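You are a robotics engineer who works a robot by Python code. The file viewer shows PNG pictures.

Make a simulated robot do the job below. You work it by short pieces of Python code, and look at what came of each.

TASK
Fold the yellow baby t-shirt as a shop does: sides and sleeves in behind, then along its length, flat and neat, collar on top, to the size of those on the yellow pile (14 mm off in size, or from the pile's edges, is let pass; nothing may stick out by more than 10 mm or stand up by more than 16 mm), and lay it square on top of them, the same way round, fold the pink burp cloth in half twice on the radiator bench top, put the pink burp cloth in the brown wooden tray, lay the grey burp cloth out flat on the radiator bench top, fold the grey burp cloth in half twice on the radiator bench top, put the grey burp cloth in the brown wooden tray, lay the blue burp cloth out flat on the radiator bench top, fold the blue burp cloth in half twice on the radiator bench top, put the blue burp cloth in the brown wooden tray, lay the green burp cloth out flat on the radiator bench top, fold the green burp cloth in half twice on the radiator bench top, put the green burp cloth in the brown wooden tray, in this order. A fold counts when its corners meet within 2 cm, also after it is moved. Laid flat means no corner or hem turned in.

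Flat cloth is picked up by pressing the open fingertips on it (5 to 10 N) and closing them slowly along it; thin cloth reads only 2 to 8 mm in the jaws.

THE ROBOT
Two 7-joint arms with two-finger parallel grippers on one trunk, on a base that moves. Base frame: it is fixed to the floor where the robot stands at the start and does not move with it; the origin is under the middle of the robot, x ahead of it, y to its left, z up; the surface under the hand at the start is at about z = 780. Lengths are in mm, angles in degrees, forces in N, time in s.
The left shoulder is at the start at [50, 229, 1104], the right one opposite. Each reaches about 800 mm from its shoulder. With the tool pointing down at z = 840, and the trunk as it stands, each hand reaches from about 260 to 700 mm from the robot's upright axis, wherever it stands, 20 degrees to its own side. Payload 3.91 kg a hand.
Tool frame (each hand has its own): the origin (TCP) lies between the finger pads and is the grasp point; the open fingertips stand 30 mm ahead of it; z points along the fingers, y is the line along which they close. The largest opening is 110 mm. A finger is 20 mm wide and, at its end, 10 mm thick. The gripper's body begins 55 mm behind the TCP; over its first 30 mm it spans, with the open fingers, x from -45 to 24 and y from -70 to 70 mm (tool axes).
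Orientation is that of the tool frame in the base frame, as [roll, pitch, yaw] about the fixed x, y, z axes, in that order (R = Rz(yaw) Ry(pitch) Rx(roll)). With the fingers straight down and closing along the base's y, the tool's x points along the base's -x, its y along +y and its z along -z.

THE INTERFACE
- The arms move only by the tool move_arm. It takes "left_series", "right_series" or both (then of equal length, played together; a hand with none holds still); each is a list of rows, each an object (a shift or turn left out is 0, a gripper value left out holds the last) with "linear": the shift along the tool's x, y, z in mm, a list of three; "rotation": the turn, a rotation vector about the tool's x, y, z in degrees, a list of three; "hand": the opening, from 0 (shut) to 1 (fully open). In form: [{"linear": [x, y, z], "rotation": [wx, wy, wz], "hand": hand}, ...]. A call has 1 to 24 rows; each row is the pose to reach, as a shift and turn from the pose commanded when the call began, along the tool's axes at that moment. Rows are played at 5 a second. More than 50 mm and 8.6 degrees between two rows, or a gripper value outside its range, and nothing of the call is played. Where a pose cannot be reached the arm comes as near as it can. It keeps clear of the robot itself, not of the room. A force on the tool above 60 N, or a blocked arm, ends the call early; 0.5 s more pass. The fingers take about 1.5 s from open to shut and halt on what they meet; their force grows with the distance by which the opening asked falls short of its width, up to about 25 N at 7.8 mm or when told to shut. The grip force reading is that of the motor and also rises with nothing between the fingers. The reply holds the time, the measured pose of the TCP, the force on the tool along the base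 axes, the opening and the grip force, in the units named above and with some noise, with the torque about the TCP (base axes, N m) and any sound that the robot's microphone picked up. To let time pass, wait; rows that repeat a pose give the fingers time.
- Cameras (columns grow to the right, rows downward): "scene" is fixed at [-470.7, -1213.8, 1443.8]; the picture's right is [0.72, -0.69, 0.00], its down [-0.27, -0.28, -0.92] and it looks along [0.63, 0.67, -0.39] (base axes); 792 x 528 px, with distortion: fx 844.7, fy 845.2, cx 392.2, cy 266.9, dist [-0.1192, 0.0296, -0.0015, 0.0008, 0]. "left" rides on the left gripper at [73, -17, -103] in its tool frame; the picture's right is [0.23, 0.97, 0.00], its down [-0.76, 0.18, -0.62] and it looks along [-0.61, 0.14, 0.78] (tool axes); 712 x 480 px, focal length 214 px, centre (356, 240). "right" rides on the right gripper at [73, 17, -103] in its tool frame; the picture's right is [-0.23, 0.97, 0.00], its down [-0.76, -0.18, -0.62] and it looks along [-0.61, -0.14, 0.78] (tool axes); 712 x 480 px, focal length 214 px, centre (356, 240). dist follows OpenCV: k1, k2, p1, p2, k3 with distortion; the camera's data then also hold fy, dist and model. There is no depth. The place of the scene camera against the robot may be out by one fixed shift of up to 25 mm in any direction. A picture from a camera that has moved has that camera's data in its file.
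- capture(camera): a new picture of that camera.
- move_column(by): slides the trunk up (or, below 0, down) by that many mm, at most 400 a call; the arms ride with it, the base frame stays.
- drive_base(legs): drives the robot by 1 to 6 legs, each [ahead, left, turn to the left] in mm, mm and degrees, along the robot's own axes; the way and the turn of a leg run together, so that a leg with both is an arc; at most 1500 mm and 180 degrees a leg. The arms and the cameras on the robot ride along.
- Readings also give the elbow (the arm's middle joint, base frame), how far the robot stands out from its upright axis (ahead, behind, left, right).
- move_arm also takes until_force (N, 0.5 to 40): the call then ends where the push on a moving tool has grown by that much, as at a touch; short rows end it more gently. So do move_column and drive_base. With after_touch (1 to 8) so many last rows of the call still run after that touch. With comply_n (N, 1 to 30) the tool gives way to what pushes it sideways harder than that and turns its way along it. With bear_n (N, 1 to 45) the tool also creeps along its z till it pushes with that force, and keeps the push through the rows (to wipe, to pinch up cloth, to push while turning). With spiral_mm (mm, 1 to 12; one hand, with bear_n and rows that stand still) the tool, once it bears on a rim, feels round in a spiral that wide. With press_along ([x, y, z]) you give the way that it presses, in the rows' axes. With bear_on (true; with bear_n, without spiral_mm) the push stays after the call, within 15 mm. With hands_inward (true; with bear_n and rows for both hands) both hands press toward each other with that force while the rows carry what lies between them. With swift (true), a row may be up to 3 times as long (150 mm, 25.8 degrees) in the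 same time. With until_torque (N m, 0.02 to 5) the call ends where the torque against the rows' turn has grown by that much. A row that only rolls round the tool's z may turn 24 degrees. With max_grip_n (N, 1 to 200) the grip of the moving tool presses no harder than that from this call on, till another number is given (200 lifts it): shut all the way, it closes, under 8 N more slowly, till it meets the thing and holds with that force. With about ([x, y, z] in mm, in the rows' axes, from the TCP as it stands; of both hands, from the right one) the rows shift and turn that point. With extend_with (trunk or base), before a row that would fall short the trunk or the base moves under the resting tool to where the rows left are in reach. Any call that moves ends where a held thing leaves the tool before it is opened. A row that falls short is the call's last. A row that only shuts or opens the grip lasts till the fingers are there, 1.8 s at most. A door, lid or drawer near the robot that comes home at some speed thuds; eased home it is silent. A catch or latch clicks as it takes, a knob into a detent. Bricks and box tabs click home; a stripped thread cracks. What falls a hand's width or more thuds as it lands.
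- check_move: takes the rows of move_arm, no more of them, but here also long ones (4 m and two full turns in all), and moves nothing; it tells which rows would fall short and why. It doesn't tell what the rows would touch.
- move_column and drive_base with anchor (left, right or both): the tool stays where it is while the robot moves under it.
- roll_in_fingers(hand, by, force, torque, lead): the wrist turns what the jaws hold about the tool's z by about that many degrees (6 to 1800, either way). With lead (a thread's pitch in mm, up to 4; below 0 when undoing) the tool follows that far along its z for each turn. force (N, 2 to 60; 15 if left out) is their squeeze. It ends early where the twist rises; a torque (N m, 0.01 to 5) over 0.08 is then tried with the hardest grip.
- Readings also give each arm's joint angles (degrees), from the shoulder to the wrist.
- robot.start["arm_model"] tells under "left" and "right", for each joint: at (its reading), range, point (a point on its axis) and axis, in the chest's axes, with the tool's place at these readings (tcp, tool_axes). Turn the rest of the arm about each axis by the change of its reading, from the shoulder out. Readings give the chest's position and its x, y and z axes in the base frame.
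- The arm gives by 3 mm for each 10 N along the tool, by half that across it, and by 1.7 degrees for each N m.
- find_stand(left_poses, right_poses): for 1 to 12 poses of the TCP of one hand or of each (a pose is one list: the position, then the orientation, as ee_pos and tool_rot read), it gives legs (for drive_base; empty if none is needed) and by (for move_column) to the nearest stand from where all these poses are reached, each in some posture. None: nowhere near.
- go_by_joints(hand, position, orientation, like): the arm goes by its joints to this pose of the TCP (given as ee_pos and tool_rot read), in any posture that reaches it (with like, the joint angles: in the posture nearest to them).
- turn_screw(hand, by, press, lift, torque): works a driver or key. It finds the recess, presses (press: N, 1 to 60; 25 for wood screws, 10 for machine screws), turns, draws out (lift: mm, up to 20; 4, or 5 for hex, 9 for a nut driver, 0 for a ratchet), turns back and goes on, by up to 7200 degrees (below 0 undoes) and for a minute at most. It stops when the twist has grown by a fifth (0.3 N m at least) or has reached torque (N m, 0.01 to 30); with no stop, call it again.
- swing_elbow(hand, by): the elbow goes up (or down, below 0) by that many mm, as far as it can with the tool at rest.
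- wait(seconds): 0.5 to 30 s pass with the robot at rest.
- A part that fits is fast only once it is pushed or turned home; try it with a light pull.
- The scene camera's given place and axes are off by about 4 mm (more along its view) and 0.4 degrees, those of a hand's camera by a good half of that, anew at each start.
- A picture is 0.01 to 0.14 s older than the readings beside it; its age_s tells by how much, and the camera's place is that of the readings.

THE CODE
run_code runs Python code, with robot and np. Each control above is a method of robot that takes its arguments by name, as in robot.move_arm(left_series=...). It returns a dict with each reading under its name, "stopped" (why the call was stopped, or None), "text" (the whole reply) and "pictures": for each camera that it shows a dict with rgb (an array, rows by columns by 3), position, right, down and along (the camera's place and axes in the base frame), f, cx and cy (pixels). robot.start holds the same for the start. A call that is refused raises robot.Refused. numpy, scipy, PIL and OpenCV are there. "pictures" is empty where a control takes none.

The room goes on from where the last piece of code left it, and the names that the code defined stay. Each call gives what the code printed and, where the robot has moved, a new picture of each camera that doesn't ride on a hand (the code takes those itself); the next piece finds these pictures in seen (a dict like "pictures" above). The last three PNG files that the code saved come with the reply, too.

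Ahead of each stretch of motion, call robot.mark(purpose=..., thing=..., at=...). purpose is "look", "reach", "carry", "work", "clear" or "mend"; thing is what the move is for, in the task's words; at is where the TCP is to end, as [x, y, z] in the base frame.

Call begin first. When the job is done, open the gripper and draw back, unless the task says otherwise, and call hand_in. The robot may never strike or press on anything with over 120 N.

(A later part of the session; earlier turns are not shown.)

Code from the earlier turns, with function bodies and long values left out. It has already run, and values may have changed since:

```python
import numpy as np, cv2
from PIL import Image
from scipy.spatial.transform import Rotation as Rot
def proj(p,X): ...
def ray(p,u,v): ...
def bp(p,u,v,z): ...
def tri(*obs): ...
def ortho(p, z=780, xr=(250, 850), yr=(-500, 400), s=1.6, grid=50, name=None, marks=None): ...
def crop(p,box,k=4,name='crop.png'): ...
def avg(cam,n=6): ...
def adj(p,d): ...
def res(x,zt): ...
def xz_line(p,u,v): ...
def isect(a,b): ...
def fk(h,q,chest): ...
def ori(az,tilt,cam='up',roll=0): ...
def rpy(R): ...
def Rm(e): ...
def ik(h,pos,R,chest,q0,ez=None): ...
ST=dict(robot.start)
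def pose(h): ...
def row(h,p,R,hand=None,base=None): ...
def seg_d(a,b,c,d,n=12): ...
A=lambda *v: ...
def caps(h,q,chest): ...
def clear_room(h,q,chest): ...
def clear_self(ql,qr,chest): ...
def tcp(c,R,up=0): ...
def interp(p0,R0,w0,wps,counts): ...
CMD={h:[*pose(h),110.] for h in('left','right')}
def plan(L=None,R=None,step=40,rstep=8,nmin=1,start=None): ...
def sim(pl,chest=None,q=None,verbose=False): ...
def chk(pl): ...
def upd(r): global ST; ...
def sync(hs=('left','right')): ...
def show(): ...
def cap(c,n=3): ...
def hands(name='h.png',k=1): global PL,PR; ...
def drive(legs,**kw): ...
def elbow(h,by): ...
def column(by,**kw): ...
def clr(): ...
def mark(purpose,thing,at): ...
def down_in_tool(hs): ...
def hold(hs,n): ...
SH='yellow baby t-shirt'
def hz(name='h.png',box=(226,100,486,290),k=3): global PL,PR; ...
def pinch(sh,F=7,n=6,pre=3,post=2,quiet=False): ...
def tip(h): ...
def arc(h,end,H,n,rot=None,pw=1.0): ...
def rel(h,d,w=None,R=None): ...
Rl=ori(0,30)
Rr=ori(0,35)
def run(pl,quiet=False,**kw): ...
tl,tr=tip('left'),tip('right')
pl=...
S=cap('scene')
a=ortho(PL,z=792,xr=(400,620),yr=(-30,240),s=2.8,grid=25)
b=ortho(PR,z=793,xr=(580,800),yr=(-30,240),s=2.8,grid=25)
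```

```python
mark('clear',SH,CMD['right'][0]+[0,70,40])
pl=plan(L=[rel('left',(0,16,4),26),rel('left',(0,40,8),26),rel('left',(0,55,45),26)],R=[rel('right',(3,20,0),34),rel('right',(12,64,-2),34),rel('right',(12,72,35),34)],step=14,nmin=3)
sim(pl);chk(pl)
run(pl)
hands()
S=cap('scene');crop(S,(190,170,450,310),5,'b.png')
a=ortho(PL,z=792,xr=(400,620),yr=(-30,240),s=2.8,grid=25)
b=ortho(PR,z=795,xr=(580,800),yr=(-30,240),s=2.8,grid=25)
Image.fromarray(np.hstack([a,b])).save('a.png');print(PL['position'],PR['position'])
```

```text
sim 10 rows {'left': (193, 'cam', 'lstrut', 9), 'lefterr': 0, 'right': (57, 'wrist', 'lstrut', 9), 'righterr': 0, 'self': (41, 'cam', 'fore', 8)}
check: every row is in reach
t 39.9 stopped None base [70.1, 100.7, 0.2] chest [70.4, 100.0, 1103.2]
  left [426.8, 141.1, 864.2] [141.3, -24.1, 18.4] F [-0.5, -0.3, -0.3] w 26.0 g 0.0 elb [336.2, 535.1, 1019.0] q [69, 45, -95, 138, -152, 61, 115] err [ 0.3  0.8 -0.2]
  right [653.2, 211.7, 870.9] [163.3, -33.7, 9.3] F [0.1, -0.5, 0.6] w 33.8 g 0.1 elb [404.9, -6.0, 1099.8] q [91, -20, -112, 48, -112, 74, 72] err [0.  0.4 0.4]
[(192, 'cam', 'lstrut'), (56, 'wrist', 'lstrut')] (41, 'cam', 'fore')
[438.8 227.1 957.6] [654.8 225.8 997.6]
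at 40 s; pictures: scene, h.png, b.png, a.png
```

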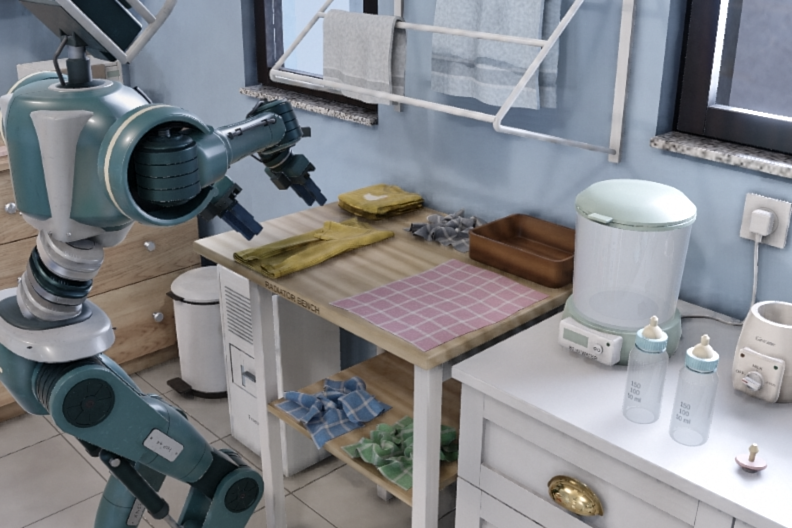

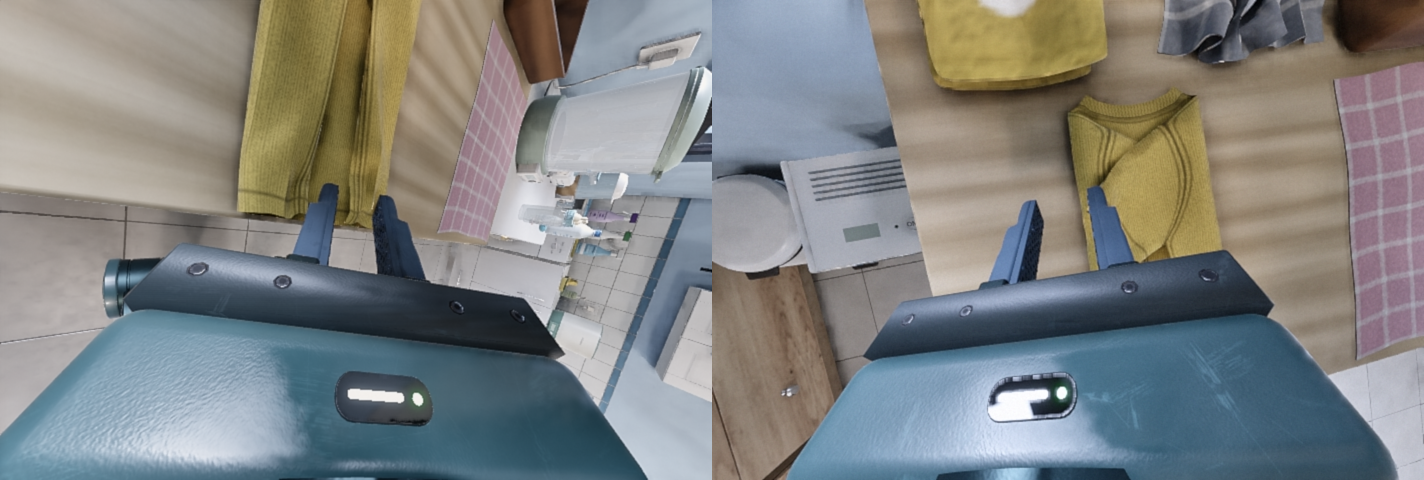

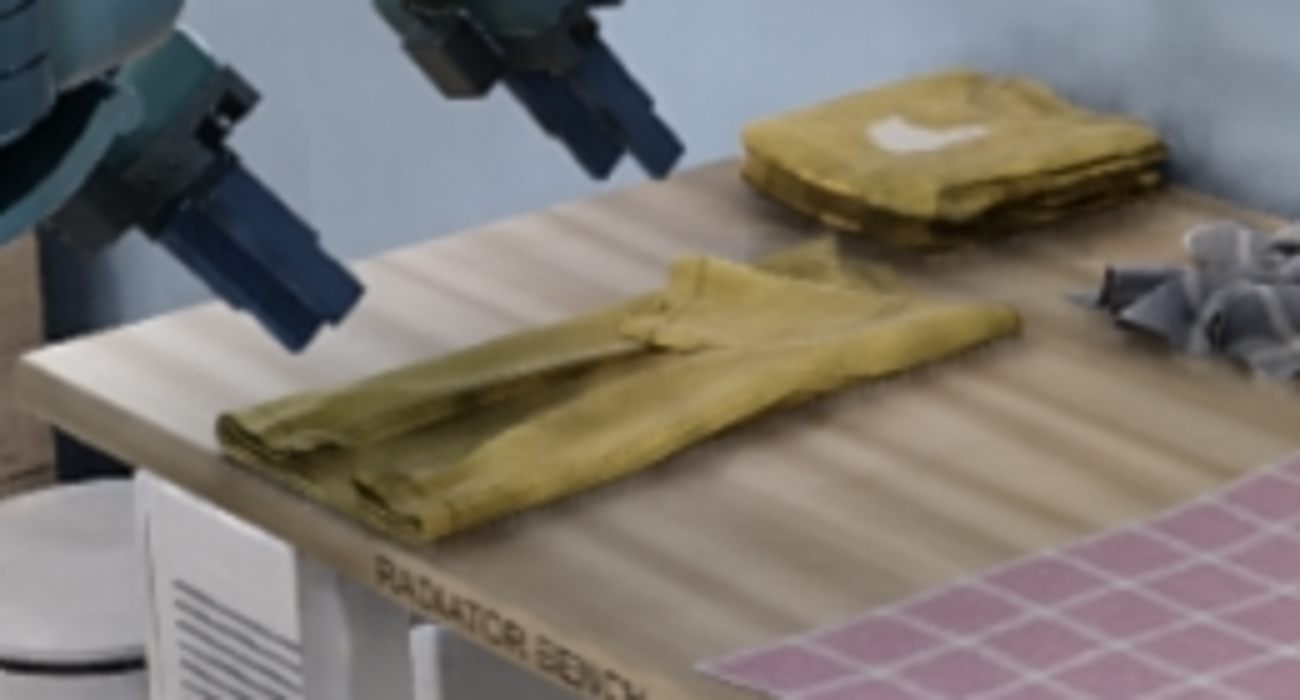

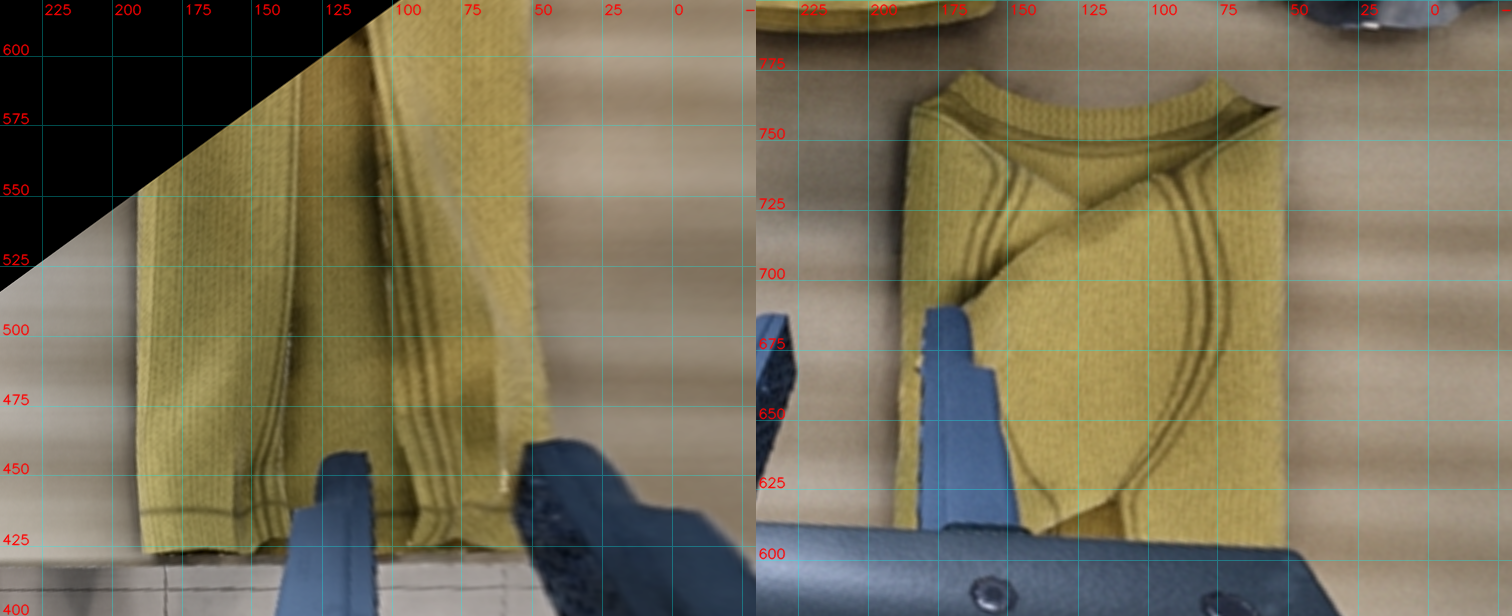

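```python
def rotw(v,R): return Rot.from_rotvec(np.radians(np.asarray(v,float))).as_matrix()@R
def slerp(Ra,Rb,t): return Ra@Rot.from_rotvec(Rot.from_matrix(Ra.T@Rb).as_rotvec()*t).as_matrix()
def arc2(st,end,Rend,H,n,pw=.7):
    t0=st[0]+30*st[1][:,2];out=[];end=np.asarray(end,float)
    for i in range(1,n+1):
        a=np.pi*i/n;s=pw*(1-np.cos(a))/2+(1-pw)*i/n;R=slerp(st[1],Rend,i/n)
        out.append((t0+(end-t0)*s+A(0,0,H*np.sin(a))-30*R[:,2],R,st[2]))
    return out
Rl=ori(-70,42);Rr=ori(70,42)
Rle=rotw((0,-35,0),ori(-90,38));Rre=rotw((0,-35,0),ori(90,38))
for dz in(0,-80):
    ch=np.array(ST['chest position'])+[0,0,dz]
    q0={h:ik(h,*CMD[h][:2],ch,np.array(ST[h+'_joint angles']))[0] for h in CMD}
    pl=plan(L=[(A(520,270,865),ori(-50,42),36),(tcp((750,178),Rl,40),Rl,36)],R=[(A(665,40,870),ori(25,38),36),(tcp((750,60),Rr,45),Rr,36)])
    q=sim(pl,ch,q0)
    p1=plan(L=[(tcp((745,178),Rl,0),Rl,0)],R=[(tcp((745,60),Rr,5),Rr,0)],start={h:pl[h][-1] for h in pl});q=sim(p1,ch,q)
    p2={'left':arc2(p1['left'][-1],(460,176,812),Rle,75,20),'right':arc2(p1['right'][-1],(460,62,817),Rre,75,20)}
    sim(p2,ch,q,verbose=True)
    chk({h:[(a-A(0,0,dz),b,c) for a,b,c in pl[h]+p1[h]+p2[h]] for h in pl})
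```

```text
sim 14 rows {'left': (62, 'wrist', 'lstrut', 13), 'lefterr': 0, 'right': (52, 'fore', 'bar', 8), 'righterr': 0, 'self': (35, 'cam', 'wrist', 0)}
sim 2 rows {'left': (79, 'wrist', 'lstrut', 0), 'lefterr': 0, 'right': (83, 'fore', 'bar', 0), 'righterr': 0, 'self': (76, 'fing', 'fing', 0)}
0 left [ 76.  18. -90.  41. -57.  52. -66.] [ 412.  407. 1031.] (88, 'wrist', 'lstrut', 0)
0 right [ 75.  14. -84.  40. -66.  52. -61.] [ 416. -185. 1024.] (91, 'fore', 'bar', 0)
4 left [ 82.  32. -96.  70. -66.  42. -53.] [ 391.  477. 1065.] (64, 'wrist', 'lstrut', 4)
4 right [ 80.  28. -90.  70. -75.  44. -46.] [ 399. -256. 1052.] (62, 'fore', 'bar', 4)
8 left [  89.   44. -102.   97.  -82.   34.  -38.] [ 357.  530. 1096.] (63, 'wrist', 'lstrut', 8)
8 right [ 85.  39. -95.  96. -90.  38. -30.] [ 372. -309. 1077.] (52, 'wrist', 'bar', 8)
12 left [  90.   53. -105.  118. -108.   31.  -19.] [ 322.  565. 1097.] (115, 'wrist', 'lstrut', 12)
12 right [  83.   47.  -97.  117. -114.   37.  -12.] [ 343. -344. 1075.] (107, 'wrist', 'bar', 12)
16 left [  80.   59. -104.  130. -135.   33.   -7.] [ 293.  584. 1067.] (176, 'body', 'lstrut', 16)
16 right [  74.   52.  -97.  130. -138.   40.   -3.] [ 320. -360. 1045.] (180, 'body', 'bar', 16)
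19 left [  70.   60. -103.  132. -153.   33.   -3.] [ 280.  588. 1039.] (217, 'body', 'lstrut', 19)
19 right [  66.   53.  -98.  132. -154.   40.   -1.] [ 306. -363. 1018.] (220, 'body', 'bar', 19)
sim 20 rows {'left': (60, 'wrist', 'lstrut', 6), 'lefterr': 0, 'right': (50, 'wrist', 'bar', 7), 'righterr': 0, 'self': (76, 'fing', 'fing', 0)}
check: every row is in reach
sim 14 rows {'left': (62, 'wrist', 'lstrut', 13), 'lefterr': 0, 'right': (61, 'wrist', 'lstrut', 0), 'righterr': 0, 'self': (35, 'cam', 'wrist', 0)}
sim 2 rows {'left': (79, 'wrist', 'lstrut', 0), 'lefterr': 0, 'right': (91, 'wrist', 'towel', 0), 'righterr': 0, 'self': (76, 'fing', 'fing', 0)}
0 left [ 81.  22. -82.  49. -67.  58. -55.] [412. 427. 978.] (88, 'wrist', 'lstrut', 0)
0 right [ 81.  18. -82.  48. -69.  57. -51.] [ 419. -204.  980.] (103, 'wrist', 'towel', 0)
4 left [ 85.  34. -84.  73. -74.  53. -45.] [ 388.  484. 1000.] (64, 'wrist', 'lstrut', 4)
4 right [ 85.  29. -85.  73. -76.  52. -41.] [ 400. -262. 1003.] (73, 'fore', 'bar', 4)
8 left [ 88.  45. -86.  98. -83.  49. -34.] [ 353.  535. 1016.] (63, 'wrist', 'lstrut', 8)
8 right [ 89.  40. -87.  97. -87.  48. -28.] [ 371. -312. 1021.] (52, 'wrist', 'bar', 8)
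12 left [ 89.  55. -88. 120. -97.  45. -24.] [ 314.  572. 1019.] (115, 'wrist', 'lstrut', 12)
12 right [  90.   48.  -89.  119. -102.   46.  -16.] [ 342. -347. 1024.] (107, 'wrist', 'bar', 12)
16 left [  84.   61.  -91.  134. -116.   43.  -15.] [ 285.  592. 1005.] (176, 'body', 'lstrut', 16)
16 right [  85.   53.  -91.  134. -121.   46.   -6.] [ 322. -365. 1006.] (180, 'body', 'bar', 16)
19 left [  77.   63.  -93.  139. -132.   41.  -12.] [273. 597. 986.] (217, 'body', 'lstrut', 19)
19 right [  79.   54.  -94.  138. -137.   46.   -3.] [ 313. -369.  983.] (220, 'body', 'bar', 19)
sim 20 rows {'left': (60, 'wrist', 'lstrut', 6), 'lefterr': 0, 'right': (50, 'wrist', 'bar', 7), 'righterr': 0, 'self': (76, 'fing', 'fing', 0)}
check: every row is in reach
at 40 s; pictures: scene
```

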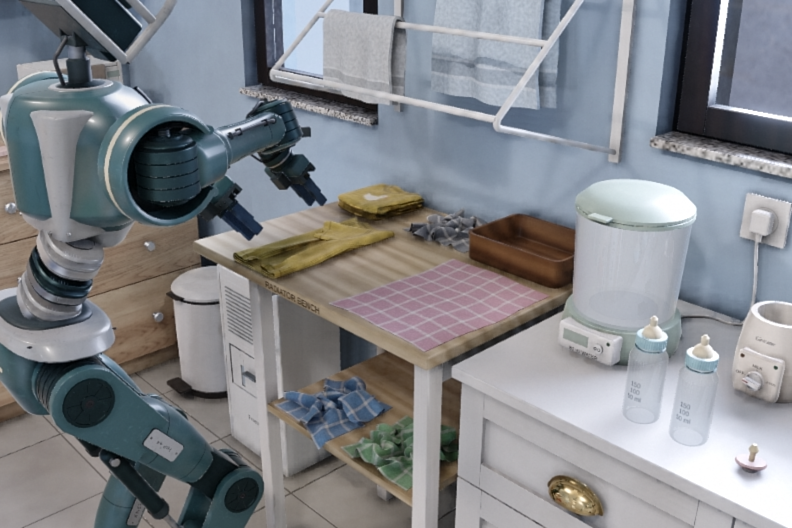

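```python
pl=plan(L=[(A(520,270,865),ori(-50,42),29),(tcp((755,175),Rl,35),Rl,29)],R=[(A(665,40,870),ori(25,38),29),(tcp((755,63),Rr,40),Rr,29)])
mark('reach',SH,pl['left'][-1][0])
run(pl)
hands()
a=ortho(PL,z=786,xr=(660,820),yr=(80,260),s=4.2,grid=25)
b=ortho(PR,z=792,xr=(660,820),yr=(-20,160),s=4.2,grid=25)
Image.fromarray(np.hstack([a,b])).save('a.png');print(PL['position'],PR['position'])
```

```text
t 43.5 stopped None base [70.0, 100.7, 0.2] chest [69.8, 99.9, 1102.3]
  left [749.1, 189.2, 843.2] [179.9, -42.3, -70.0] F [0.3, -0.1, -0.2] w 29.0 g 0.0 elb [419.9, 381.0, 1043.0] q [79, 13, -92, 31, -53, 57, -68] err [-1.1  0.9 -0.4]
  right [749.2, 50.0, 848.9] [-180.0, -42.2, 69.9] F [-0.8, -0.6, -0.2] w 30.8 g 0.0 elb [422.9, -160.2, 1040.0] q [78, 10, -86, 31, -60, 56, -63] err [-1.   0.3  0.3]
[(64, 'wrist', 'lstrut'), (69, 'fore', 'bar')] (69, 'fing', 'fing')
[760.9 209.6 968.5] [760.3  30.5 974.3]
at 43 s; pictures: scene, h.png, a.png
```

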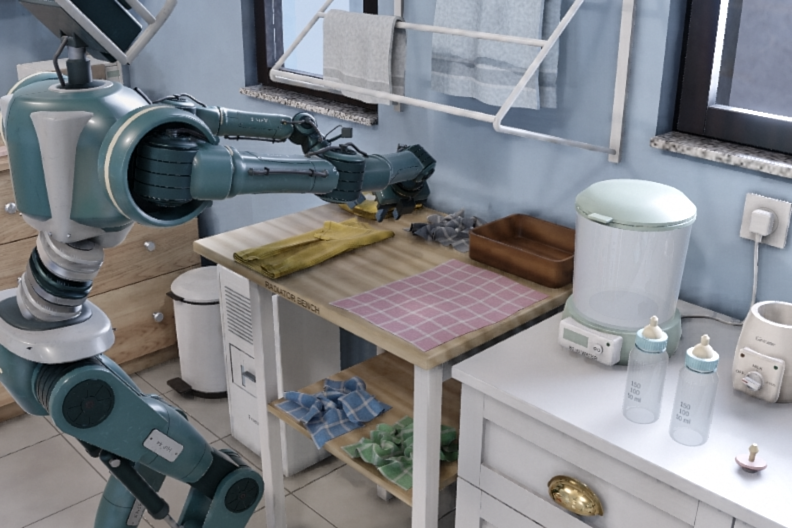

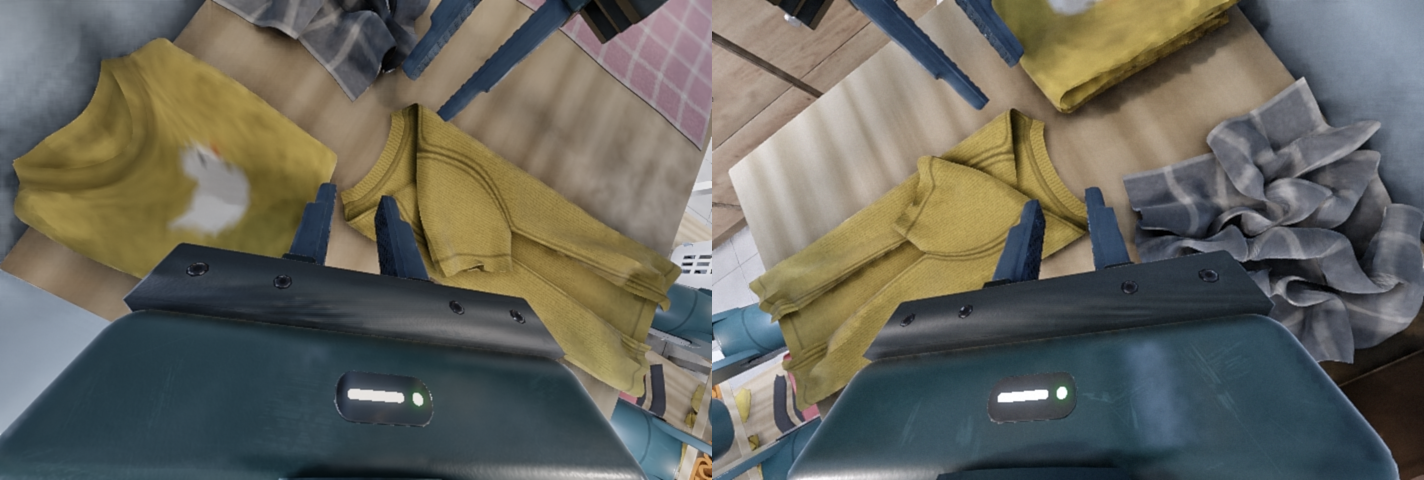

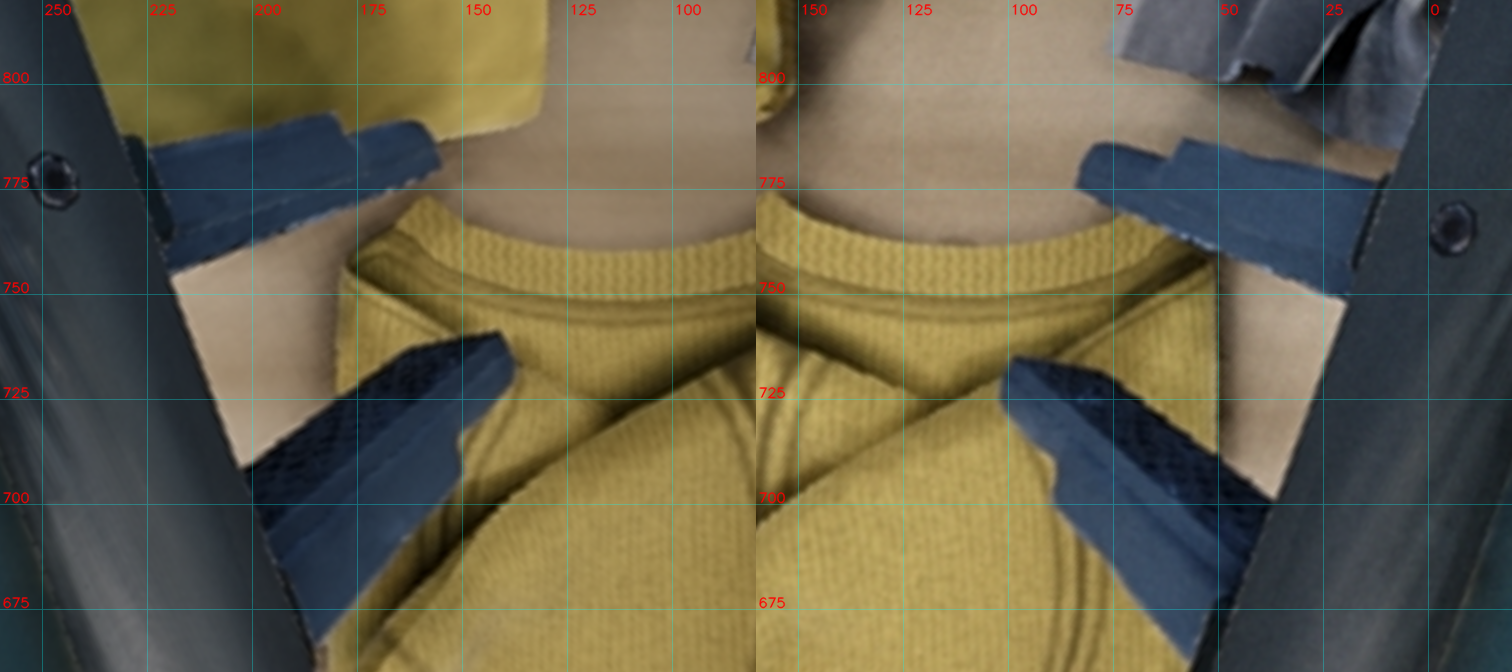

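```python
PL3,PR3=PL,PR
ul=A(np.cos(np.radians(20)),np.sin(np.radians(20)),0);ur=ul*[1,-1,1]
mark('reach',SH,tcp((752,169),Rl))
run(plan(L=[(tcp((752.5,169),Rl,4),Rl,29)],R=[(tcp((753,60),Rr,10),Rr,29)],step=16),quiet=True)
r=pinch({'left':-ul*13,'right':-ur*13},pre=4)
hz(box=(226,60,486,290))
a=ortho(PL3,z=810,xr=(750,980),yr=(100,330),s=3.2,grid=25)
b=ortho(PR3,z=795,xr=(750,980),yr=(-130,100),s=3.2,grid=25)
Image.fromarray(np.hstack([a,b])).save('a.png')
```

```text
t 51.7 stopped None base [70.1, 100.7, 0.2] chest [69.0, 99.8, 1102.2]
  left [736.1, 178.8, 804.8] [179.9, -42.6, -69.9] F [0.6, -0.5, 6.8] w 2.0 g 8.5 elb [415.0, 383.2, 1022.1] q [75, 14, -91, 34, -53, 52, -68] err [0. 0. 0.]
  right [736.5, 51.1, 815.6] [179.8, -42.5, 69.9] F [1.0, -0.6, 7.0] w 2.0 g 10.9 elb [418.0, -170.0, 1022.2] q [75, 11, -87, 35, -61, 52, -63] err [0. 0. 0.]
[(100, 'wrist', 'lstrut'), (97, 'fore', 'bar')] (58, 'fing', 'fing')
left contact z 777.3
right contact z 788.1
at 52 s; pictures: scene, h.png, a.png
```

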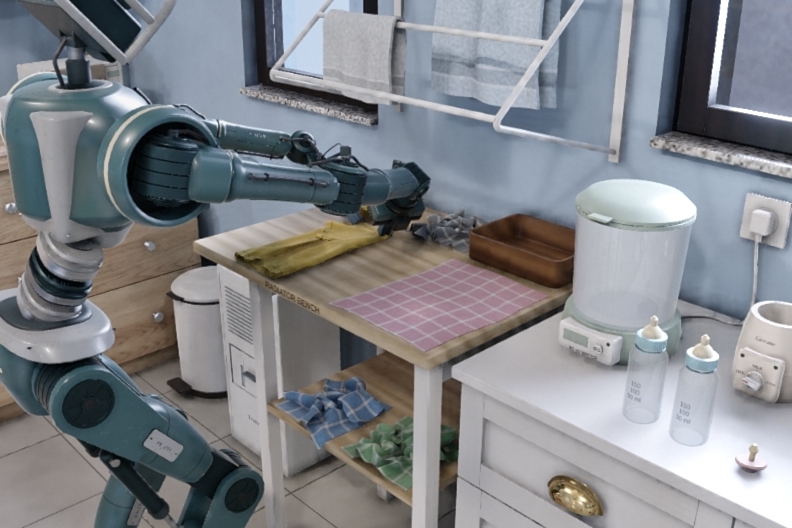

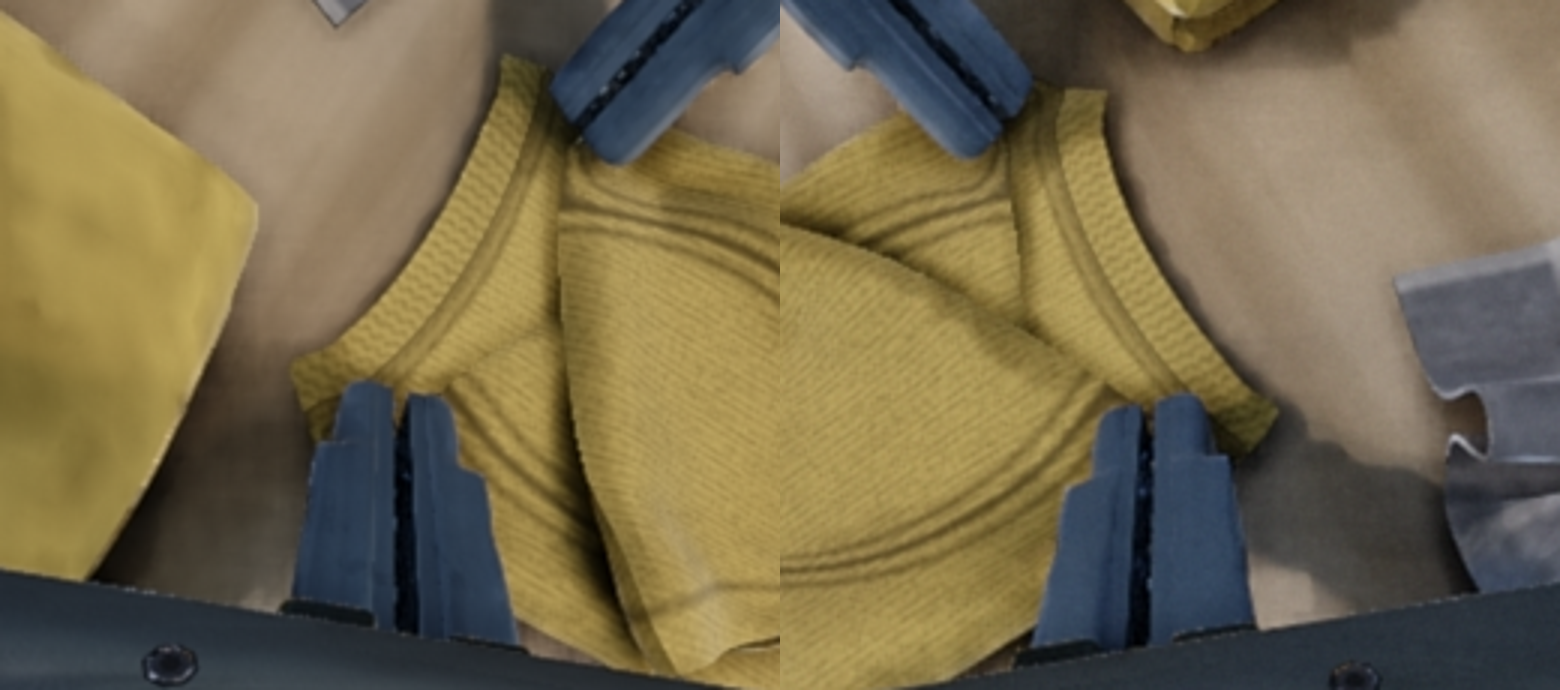

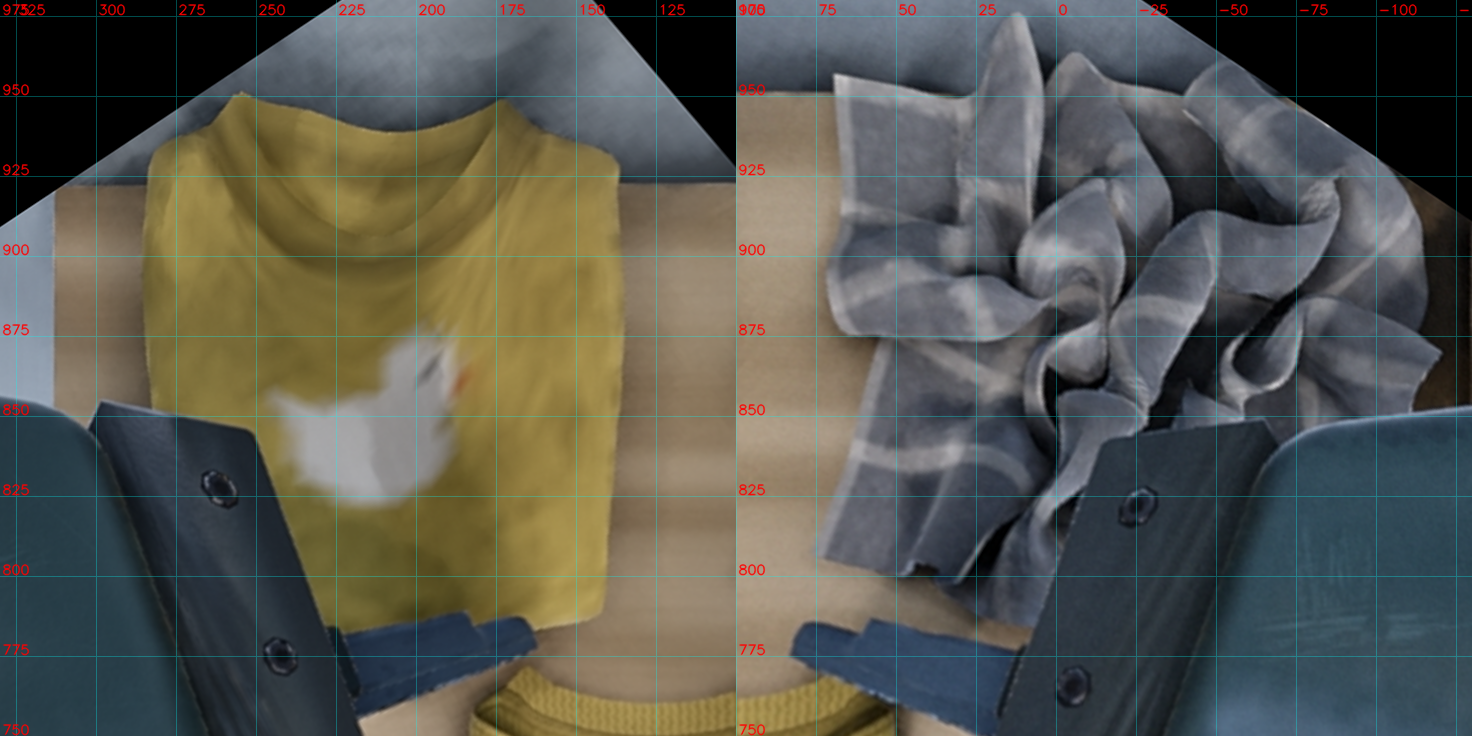

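```python
from scipy.interpolate import CubicSpline
def curve(h,pts,Rend,n,w=None,rs=None):
    """fingertip along a smooth curve through pts (first = present), turning evenly to Rend"""
    P_=np.vstack([tip(h)]+[np.asarray(p,float) for p in pts]);s=np.r_[0,np.cumsum(np.linalg.norm(np.diff(P_,axis=0),axis=1)+1e-3)];cs=CubicSpline(s/s[-1],P_,bc_type='natural')
    out=[];w0=CMD[h][2]
    for i in range(1,n+1):
        t=i/n;R=slerp(CMD[h][1],Rend,t if rs is None else rs(t));out.append((cs(t)-30*R[:,2],R,w0 if w is None else w0+(w-w0)*t))
    return out
tl,tr=tip('left'),tip('right');print(tl,tr)
prof=[(733,28),(710,58),(672,76),(620,82),(560,76),(510,60),(474,42),(460,32)]
FL=curve('left',[(x,tl[1]+6*(742-x)/282,tl[2]+z) for x,z in prof],Rle,22)
FR=curve('right',[(x,tr[1]-6*(742-x)/282,tr[2]+z-3*(742-x)/282) for x,z in prof],Rre,22)
sim({'left':FL,'right':FR})
mark('work',SH,FL[-1][0])
run({'left':FL[:6],'right':FR[:6]})
hands()
S=cap('scene');crop(S,(190,150,450,310),5,'b.png')
```

```text
[743.02926821 159.7125251  782.71712102] [743.56349282  70.09718258 793.48181465]
sim 22 rows {'left': (55, 'wrist', 'lstrut', 5), 'lefterr': 0, 'right': (48, 'fore', 'bar', 6), 'righterr': 0, 'self': (59, 'fing', 'fing', 0)}
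t 53.4 stopped None base [70.1, 100.7, 0.2] chest [70.2, 99.6, 1101.9]
  left [680.1, 179.5, 869.7] [-167.0, -41.6, -83.4] F [0.0, -0.2, 0.0] w 1.8 g 8.8 elb [392.1, 476.2, 1075.0] q [85, 32, -99, 73, -66, 39, -51] err [0. 0. 0.]
  right [680.2, 51.0, 879.2] [167.3, -41.5, 83.4] F [-0.3, -0.4, 0.0] w 2.0 g 10.9 elb [400.0, -259.8, 1066.1] q [83, 29, -94, 73, -73, 42, -44] err [0. 0. 0.]
[(58, 'wrist', 'lstrut'), (53, 'fore', 'bar')] (60, 'fing', 'fing')
at 53 s; pictures: scene, h.png, b.png
```

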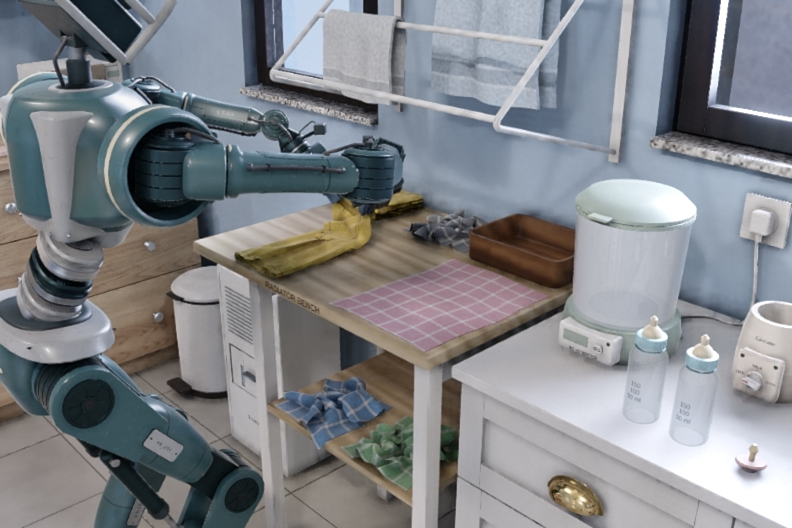

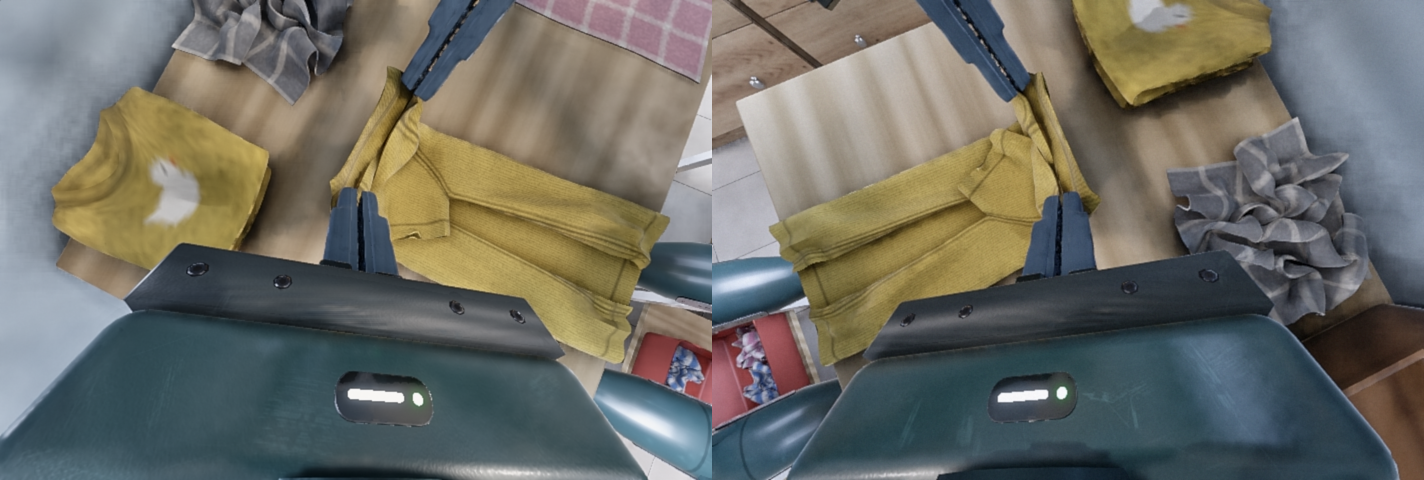

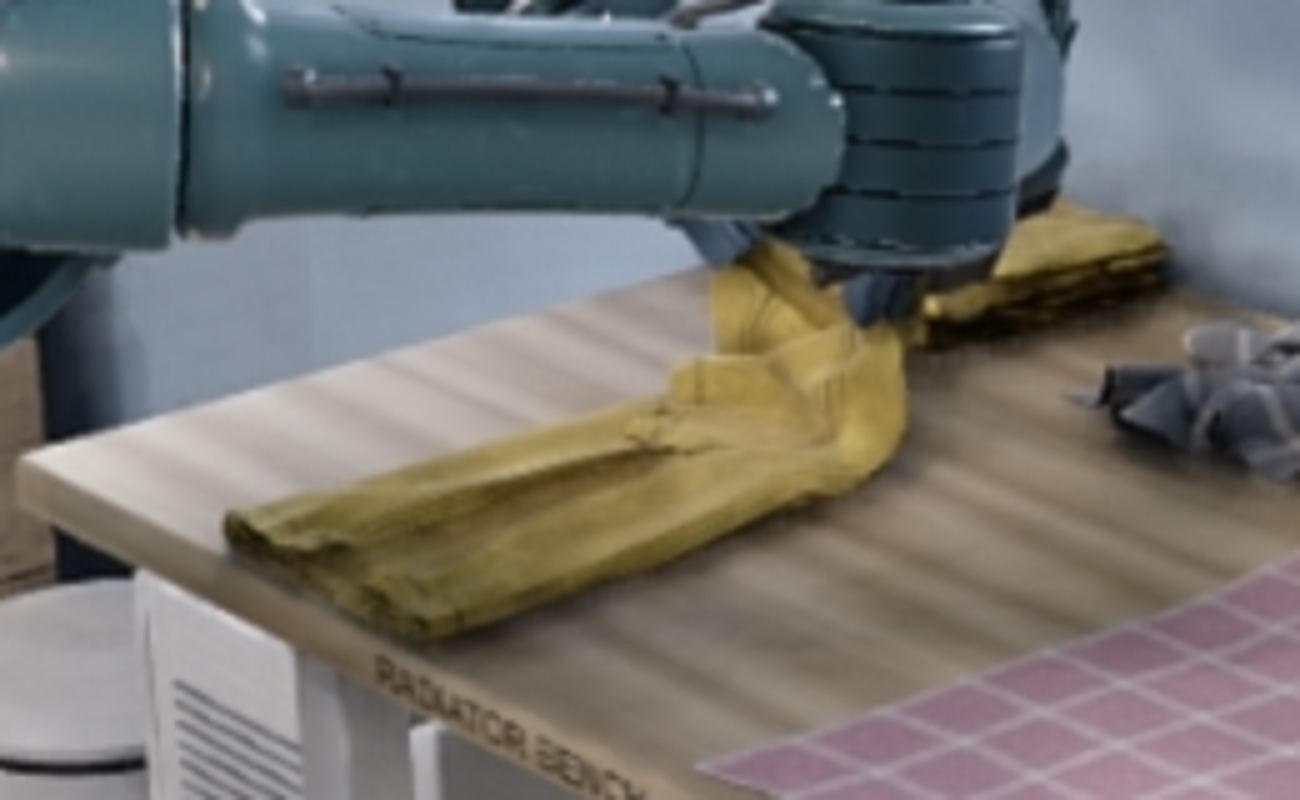

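```python
run({'left':FL[6:17],'right':FR[6:17]})
hands()
S=cap('scene');crop(S,(190,150,450,310),5,'b.png')
```

```text
t 55.9 stopped None base [70.1, 100.7, 0.2] chest [69.9, 99.7, 1101.6]
  left [514.9, 182.6, 869.6] [-146.0, -35.2, -106.1] F [-0.1, -0.2, -0.2] w 1.8 g 8.4 elb [326.9, 559.9, 1097.9] q [91, 51, -112, 121, -125, 27, -7] err [ 0.2 -0.1  0.1]
  right [514.1, 47.1, 877.2] [146.1, -35.0, 105.7] F [-0.7, -0.4, -0.3] w 2.0 g 10.6 elb [343.1, -344.8, 1078.9] q [86, 48, -104, 121, -127, 34, -4] err [-0.3 -0.1 -0.7]
[(145, 'wrist', 'lstrut'), (141, 'wrist', 'bar')] (67, 'fing', 'fing')
at 56 s; pictures: scene, h.png, b.png
```

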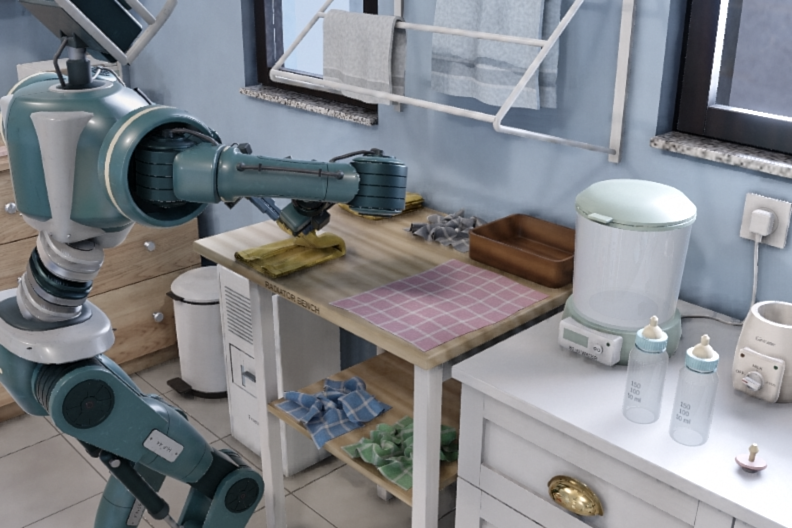

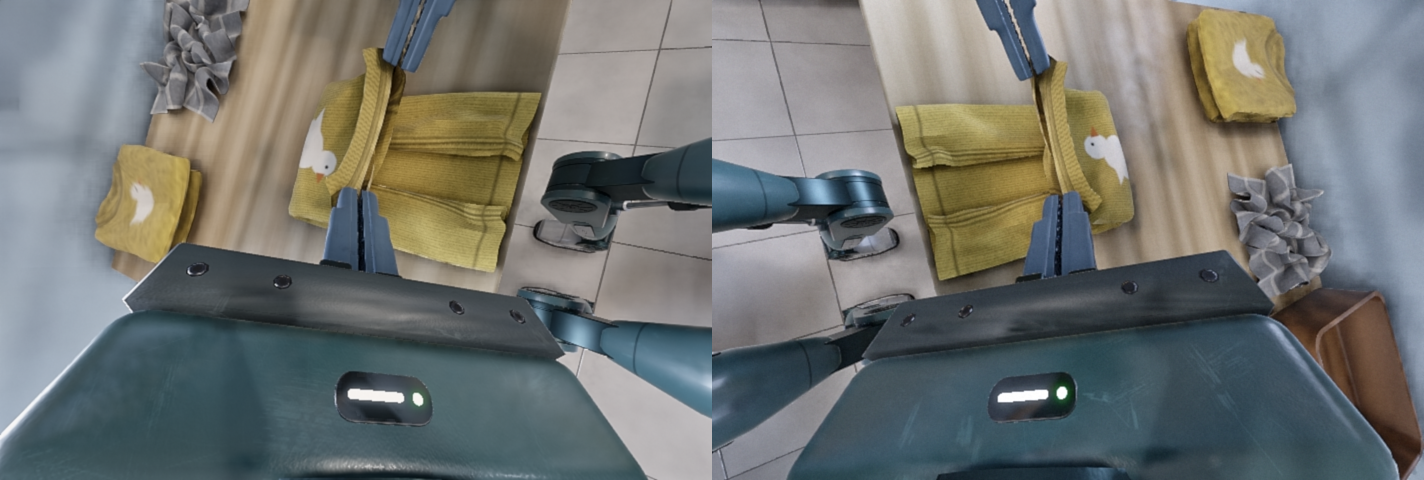

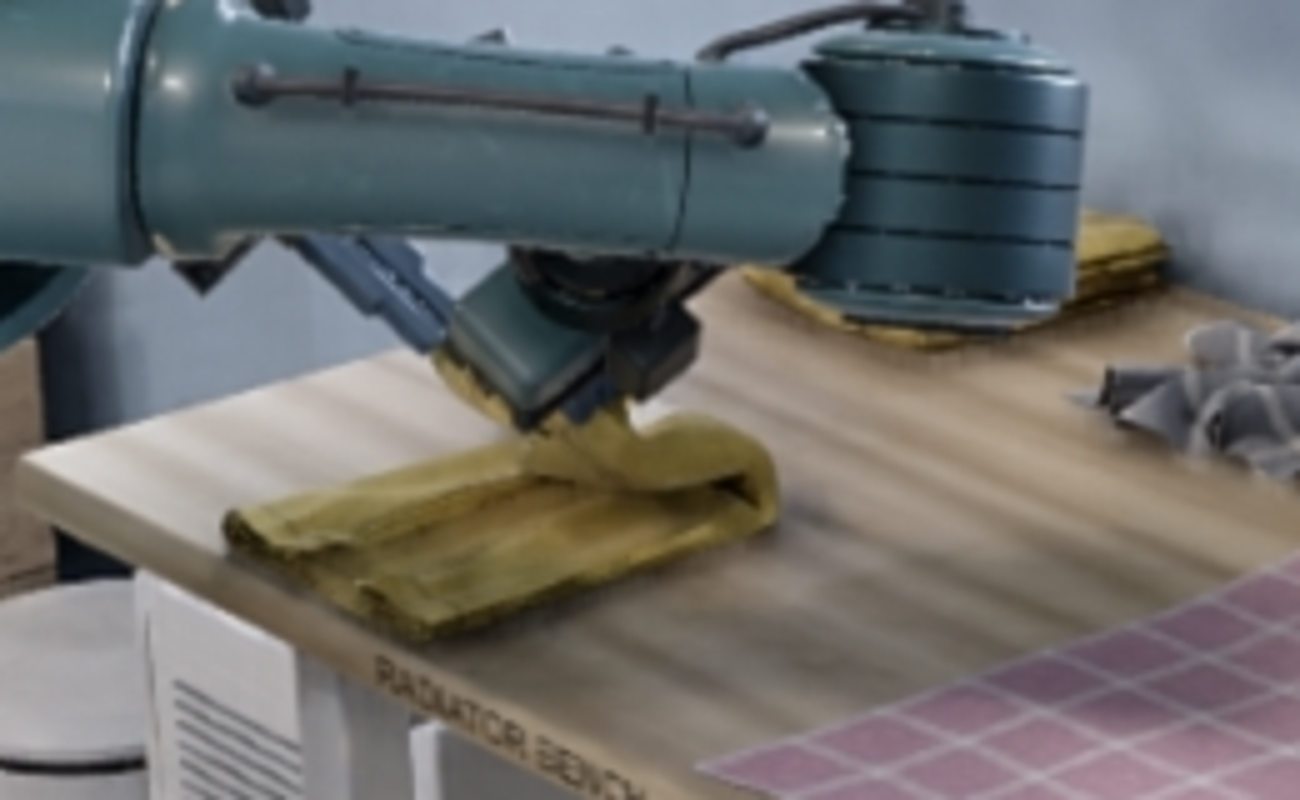

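```python
a=ortho(PL,z=788,xr=(400,680),yr=(10,230),s=3,grid=25)
b=ortho(PR,z=796,xr=(400,680),yr=(10,230),s=3,grid=25)
Image.fromarray(np.hstack([a,b])).save('c.png')
run({'left':FL[17:],'right':FR[17:]})
hands()
a=ortho(PL,z=800,xr=(400,680),yr=(10,230),s=3,grid=25)
b=ortho(PR,z=806,xr=(400,680),yr=(10,230),s=3,grid=25)
Image.fromarray(np.hstack([a,b])).save('a.png');print(PL['position'],PR['position'],tip('left'),tip('right'))
S=cap('scene');crop(S,(190,150,450,310),5,'b.png')
```

```text
t 57.8 stopped None base [70.1, 100.7, 0.2] chest [69.9, 99.6, 1103.9]
  left [446.7, 184.6, 834.5] [-138.4, -30.3, -114.1] F [-0.1, -0.4, -0.1] w 1.8 g 8.6 elb [293.2, 580.2, 1048.0] q [74, 58, -107, 132, -156, 33, 2] err [0.3 0.4 0.4]
  right [446.7, 45.6, 841.7] [138.6, -30.2, 114.0] F [-0.6, -0.2, -0.1] w 2.0 g 11.1 elb [317.0, -360.1, 1035.2] q [72, 52, -103, 132, -155, 40, 4] err [ 0.3 -0.  -0.1]
[(214, 'body', 'lstrut'), (208, 'elbow', 'rstrut')] (71, 'fing', 'fing')
[388.8 190.7 947.5] [388.8  40.9 955.1] [460.         165.7125251  814.71712102] [460.          64.09718258 822.48181465]
at 60 s; pictures: scene, h.png, a.png, b.png
```

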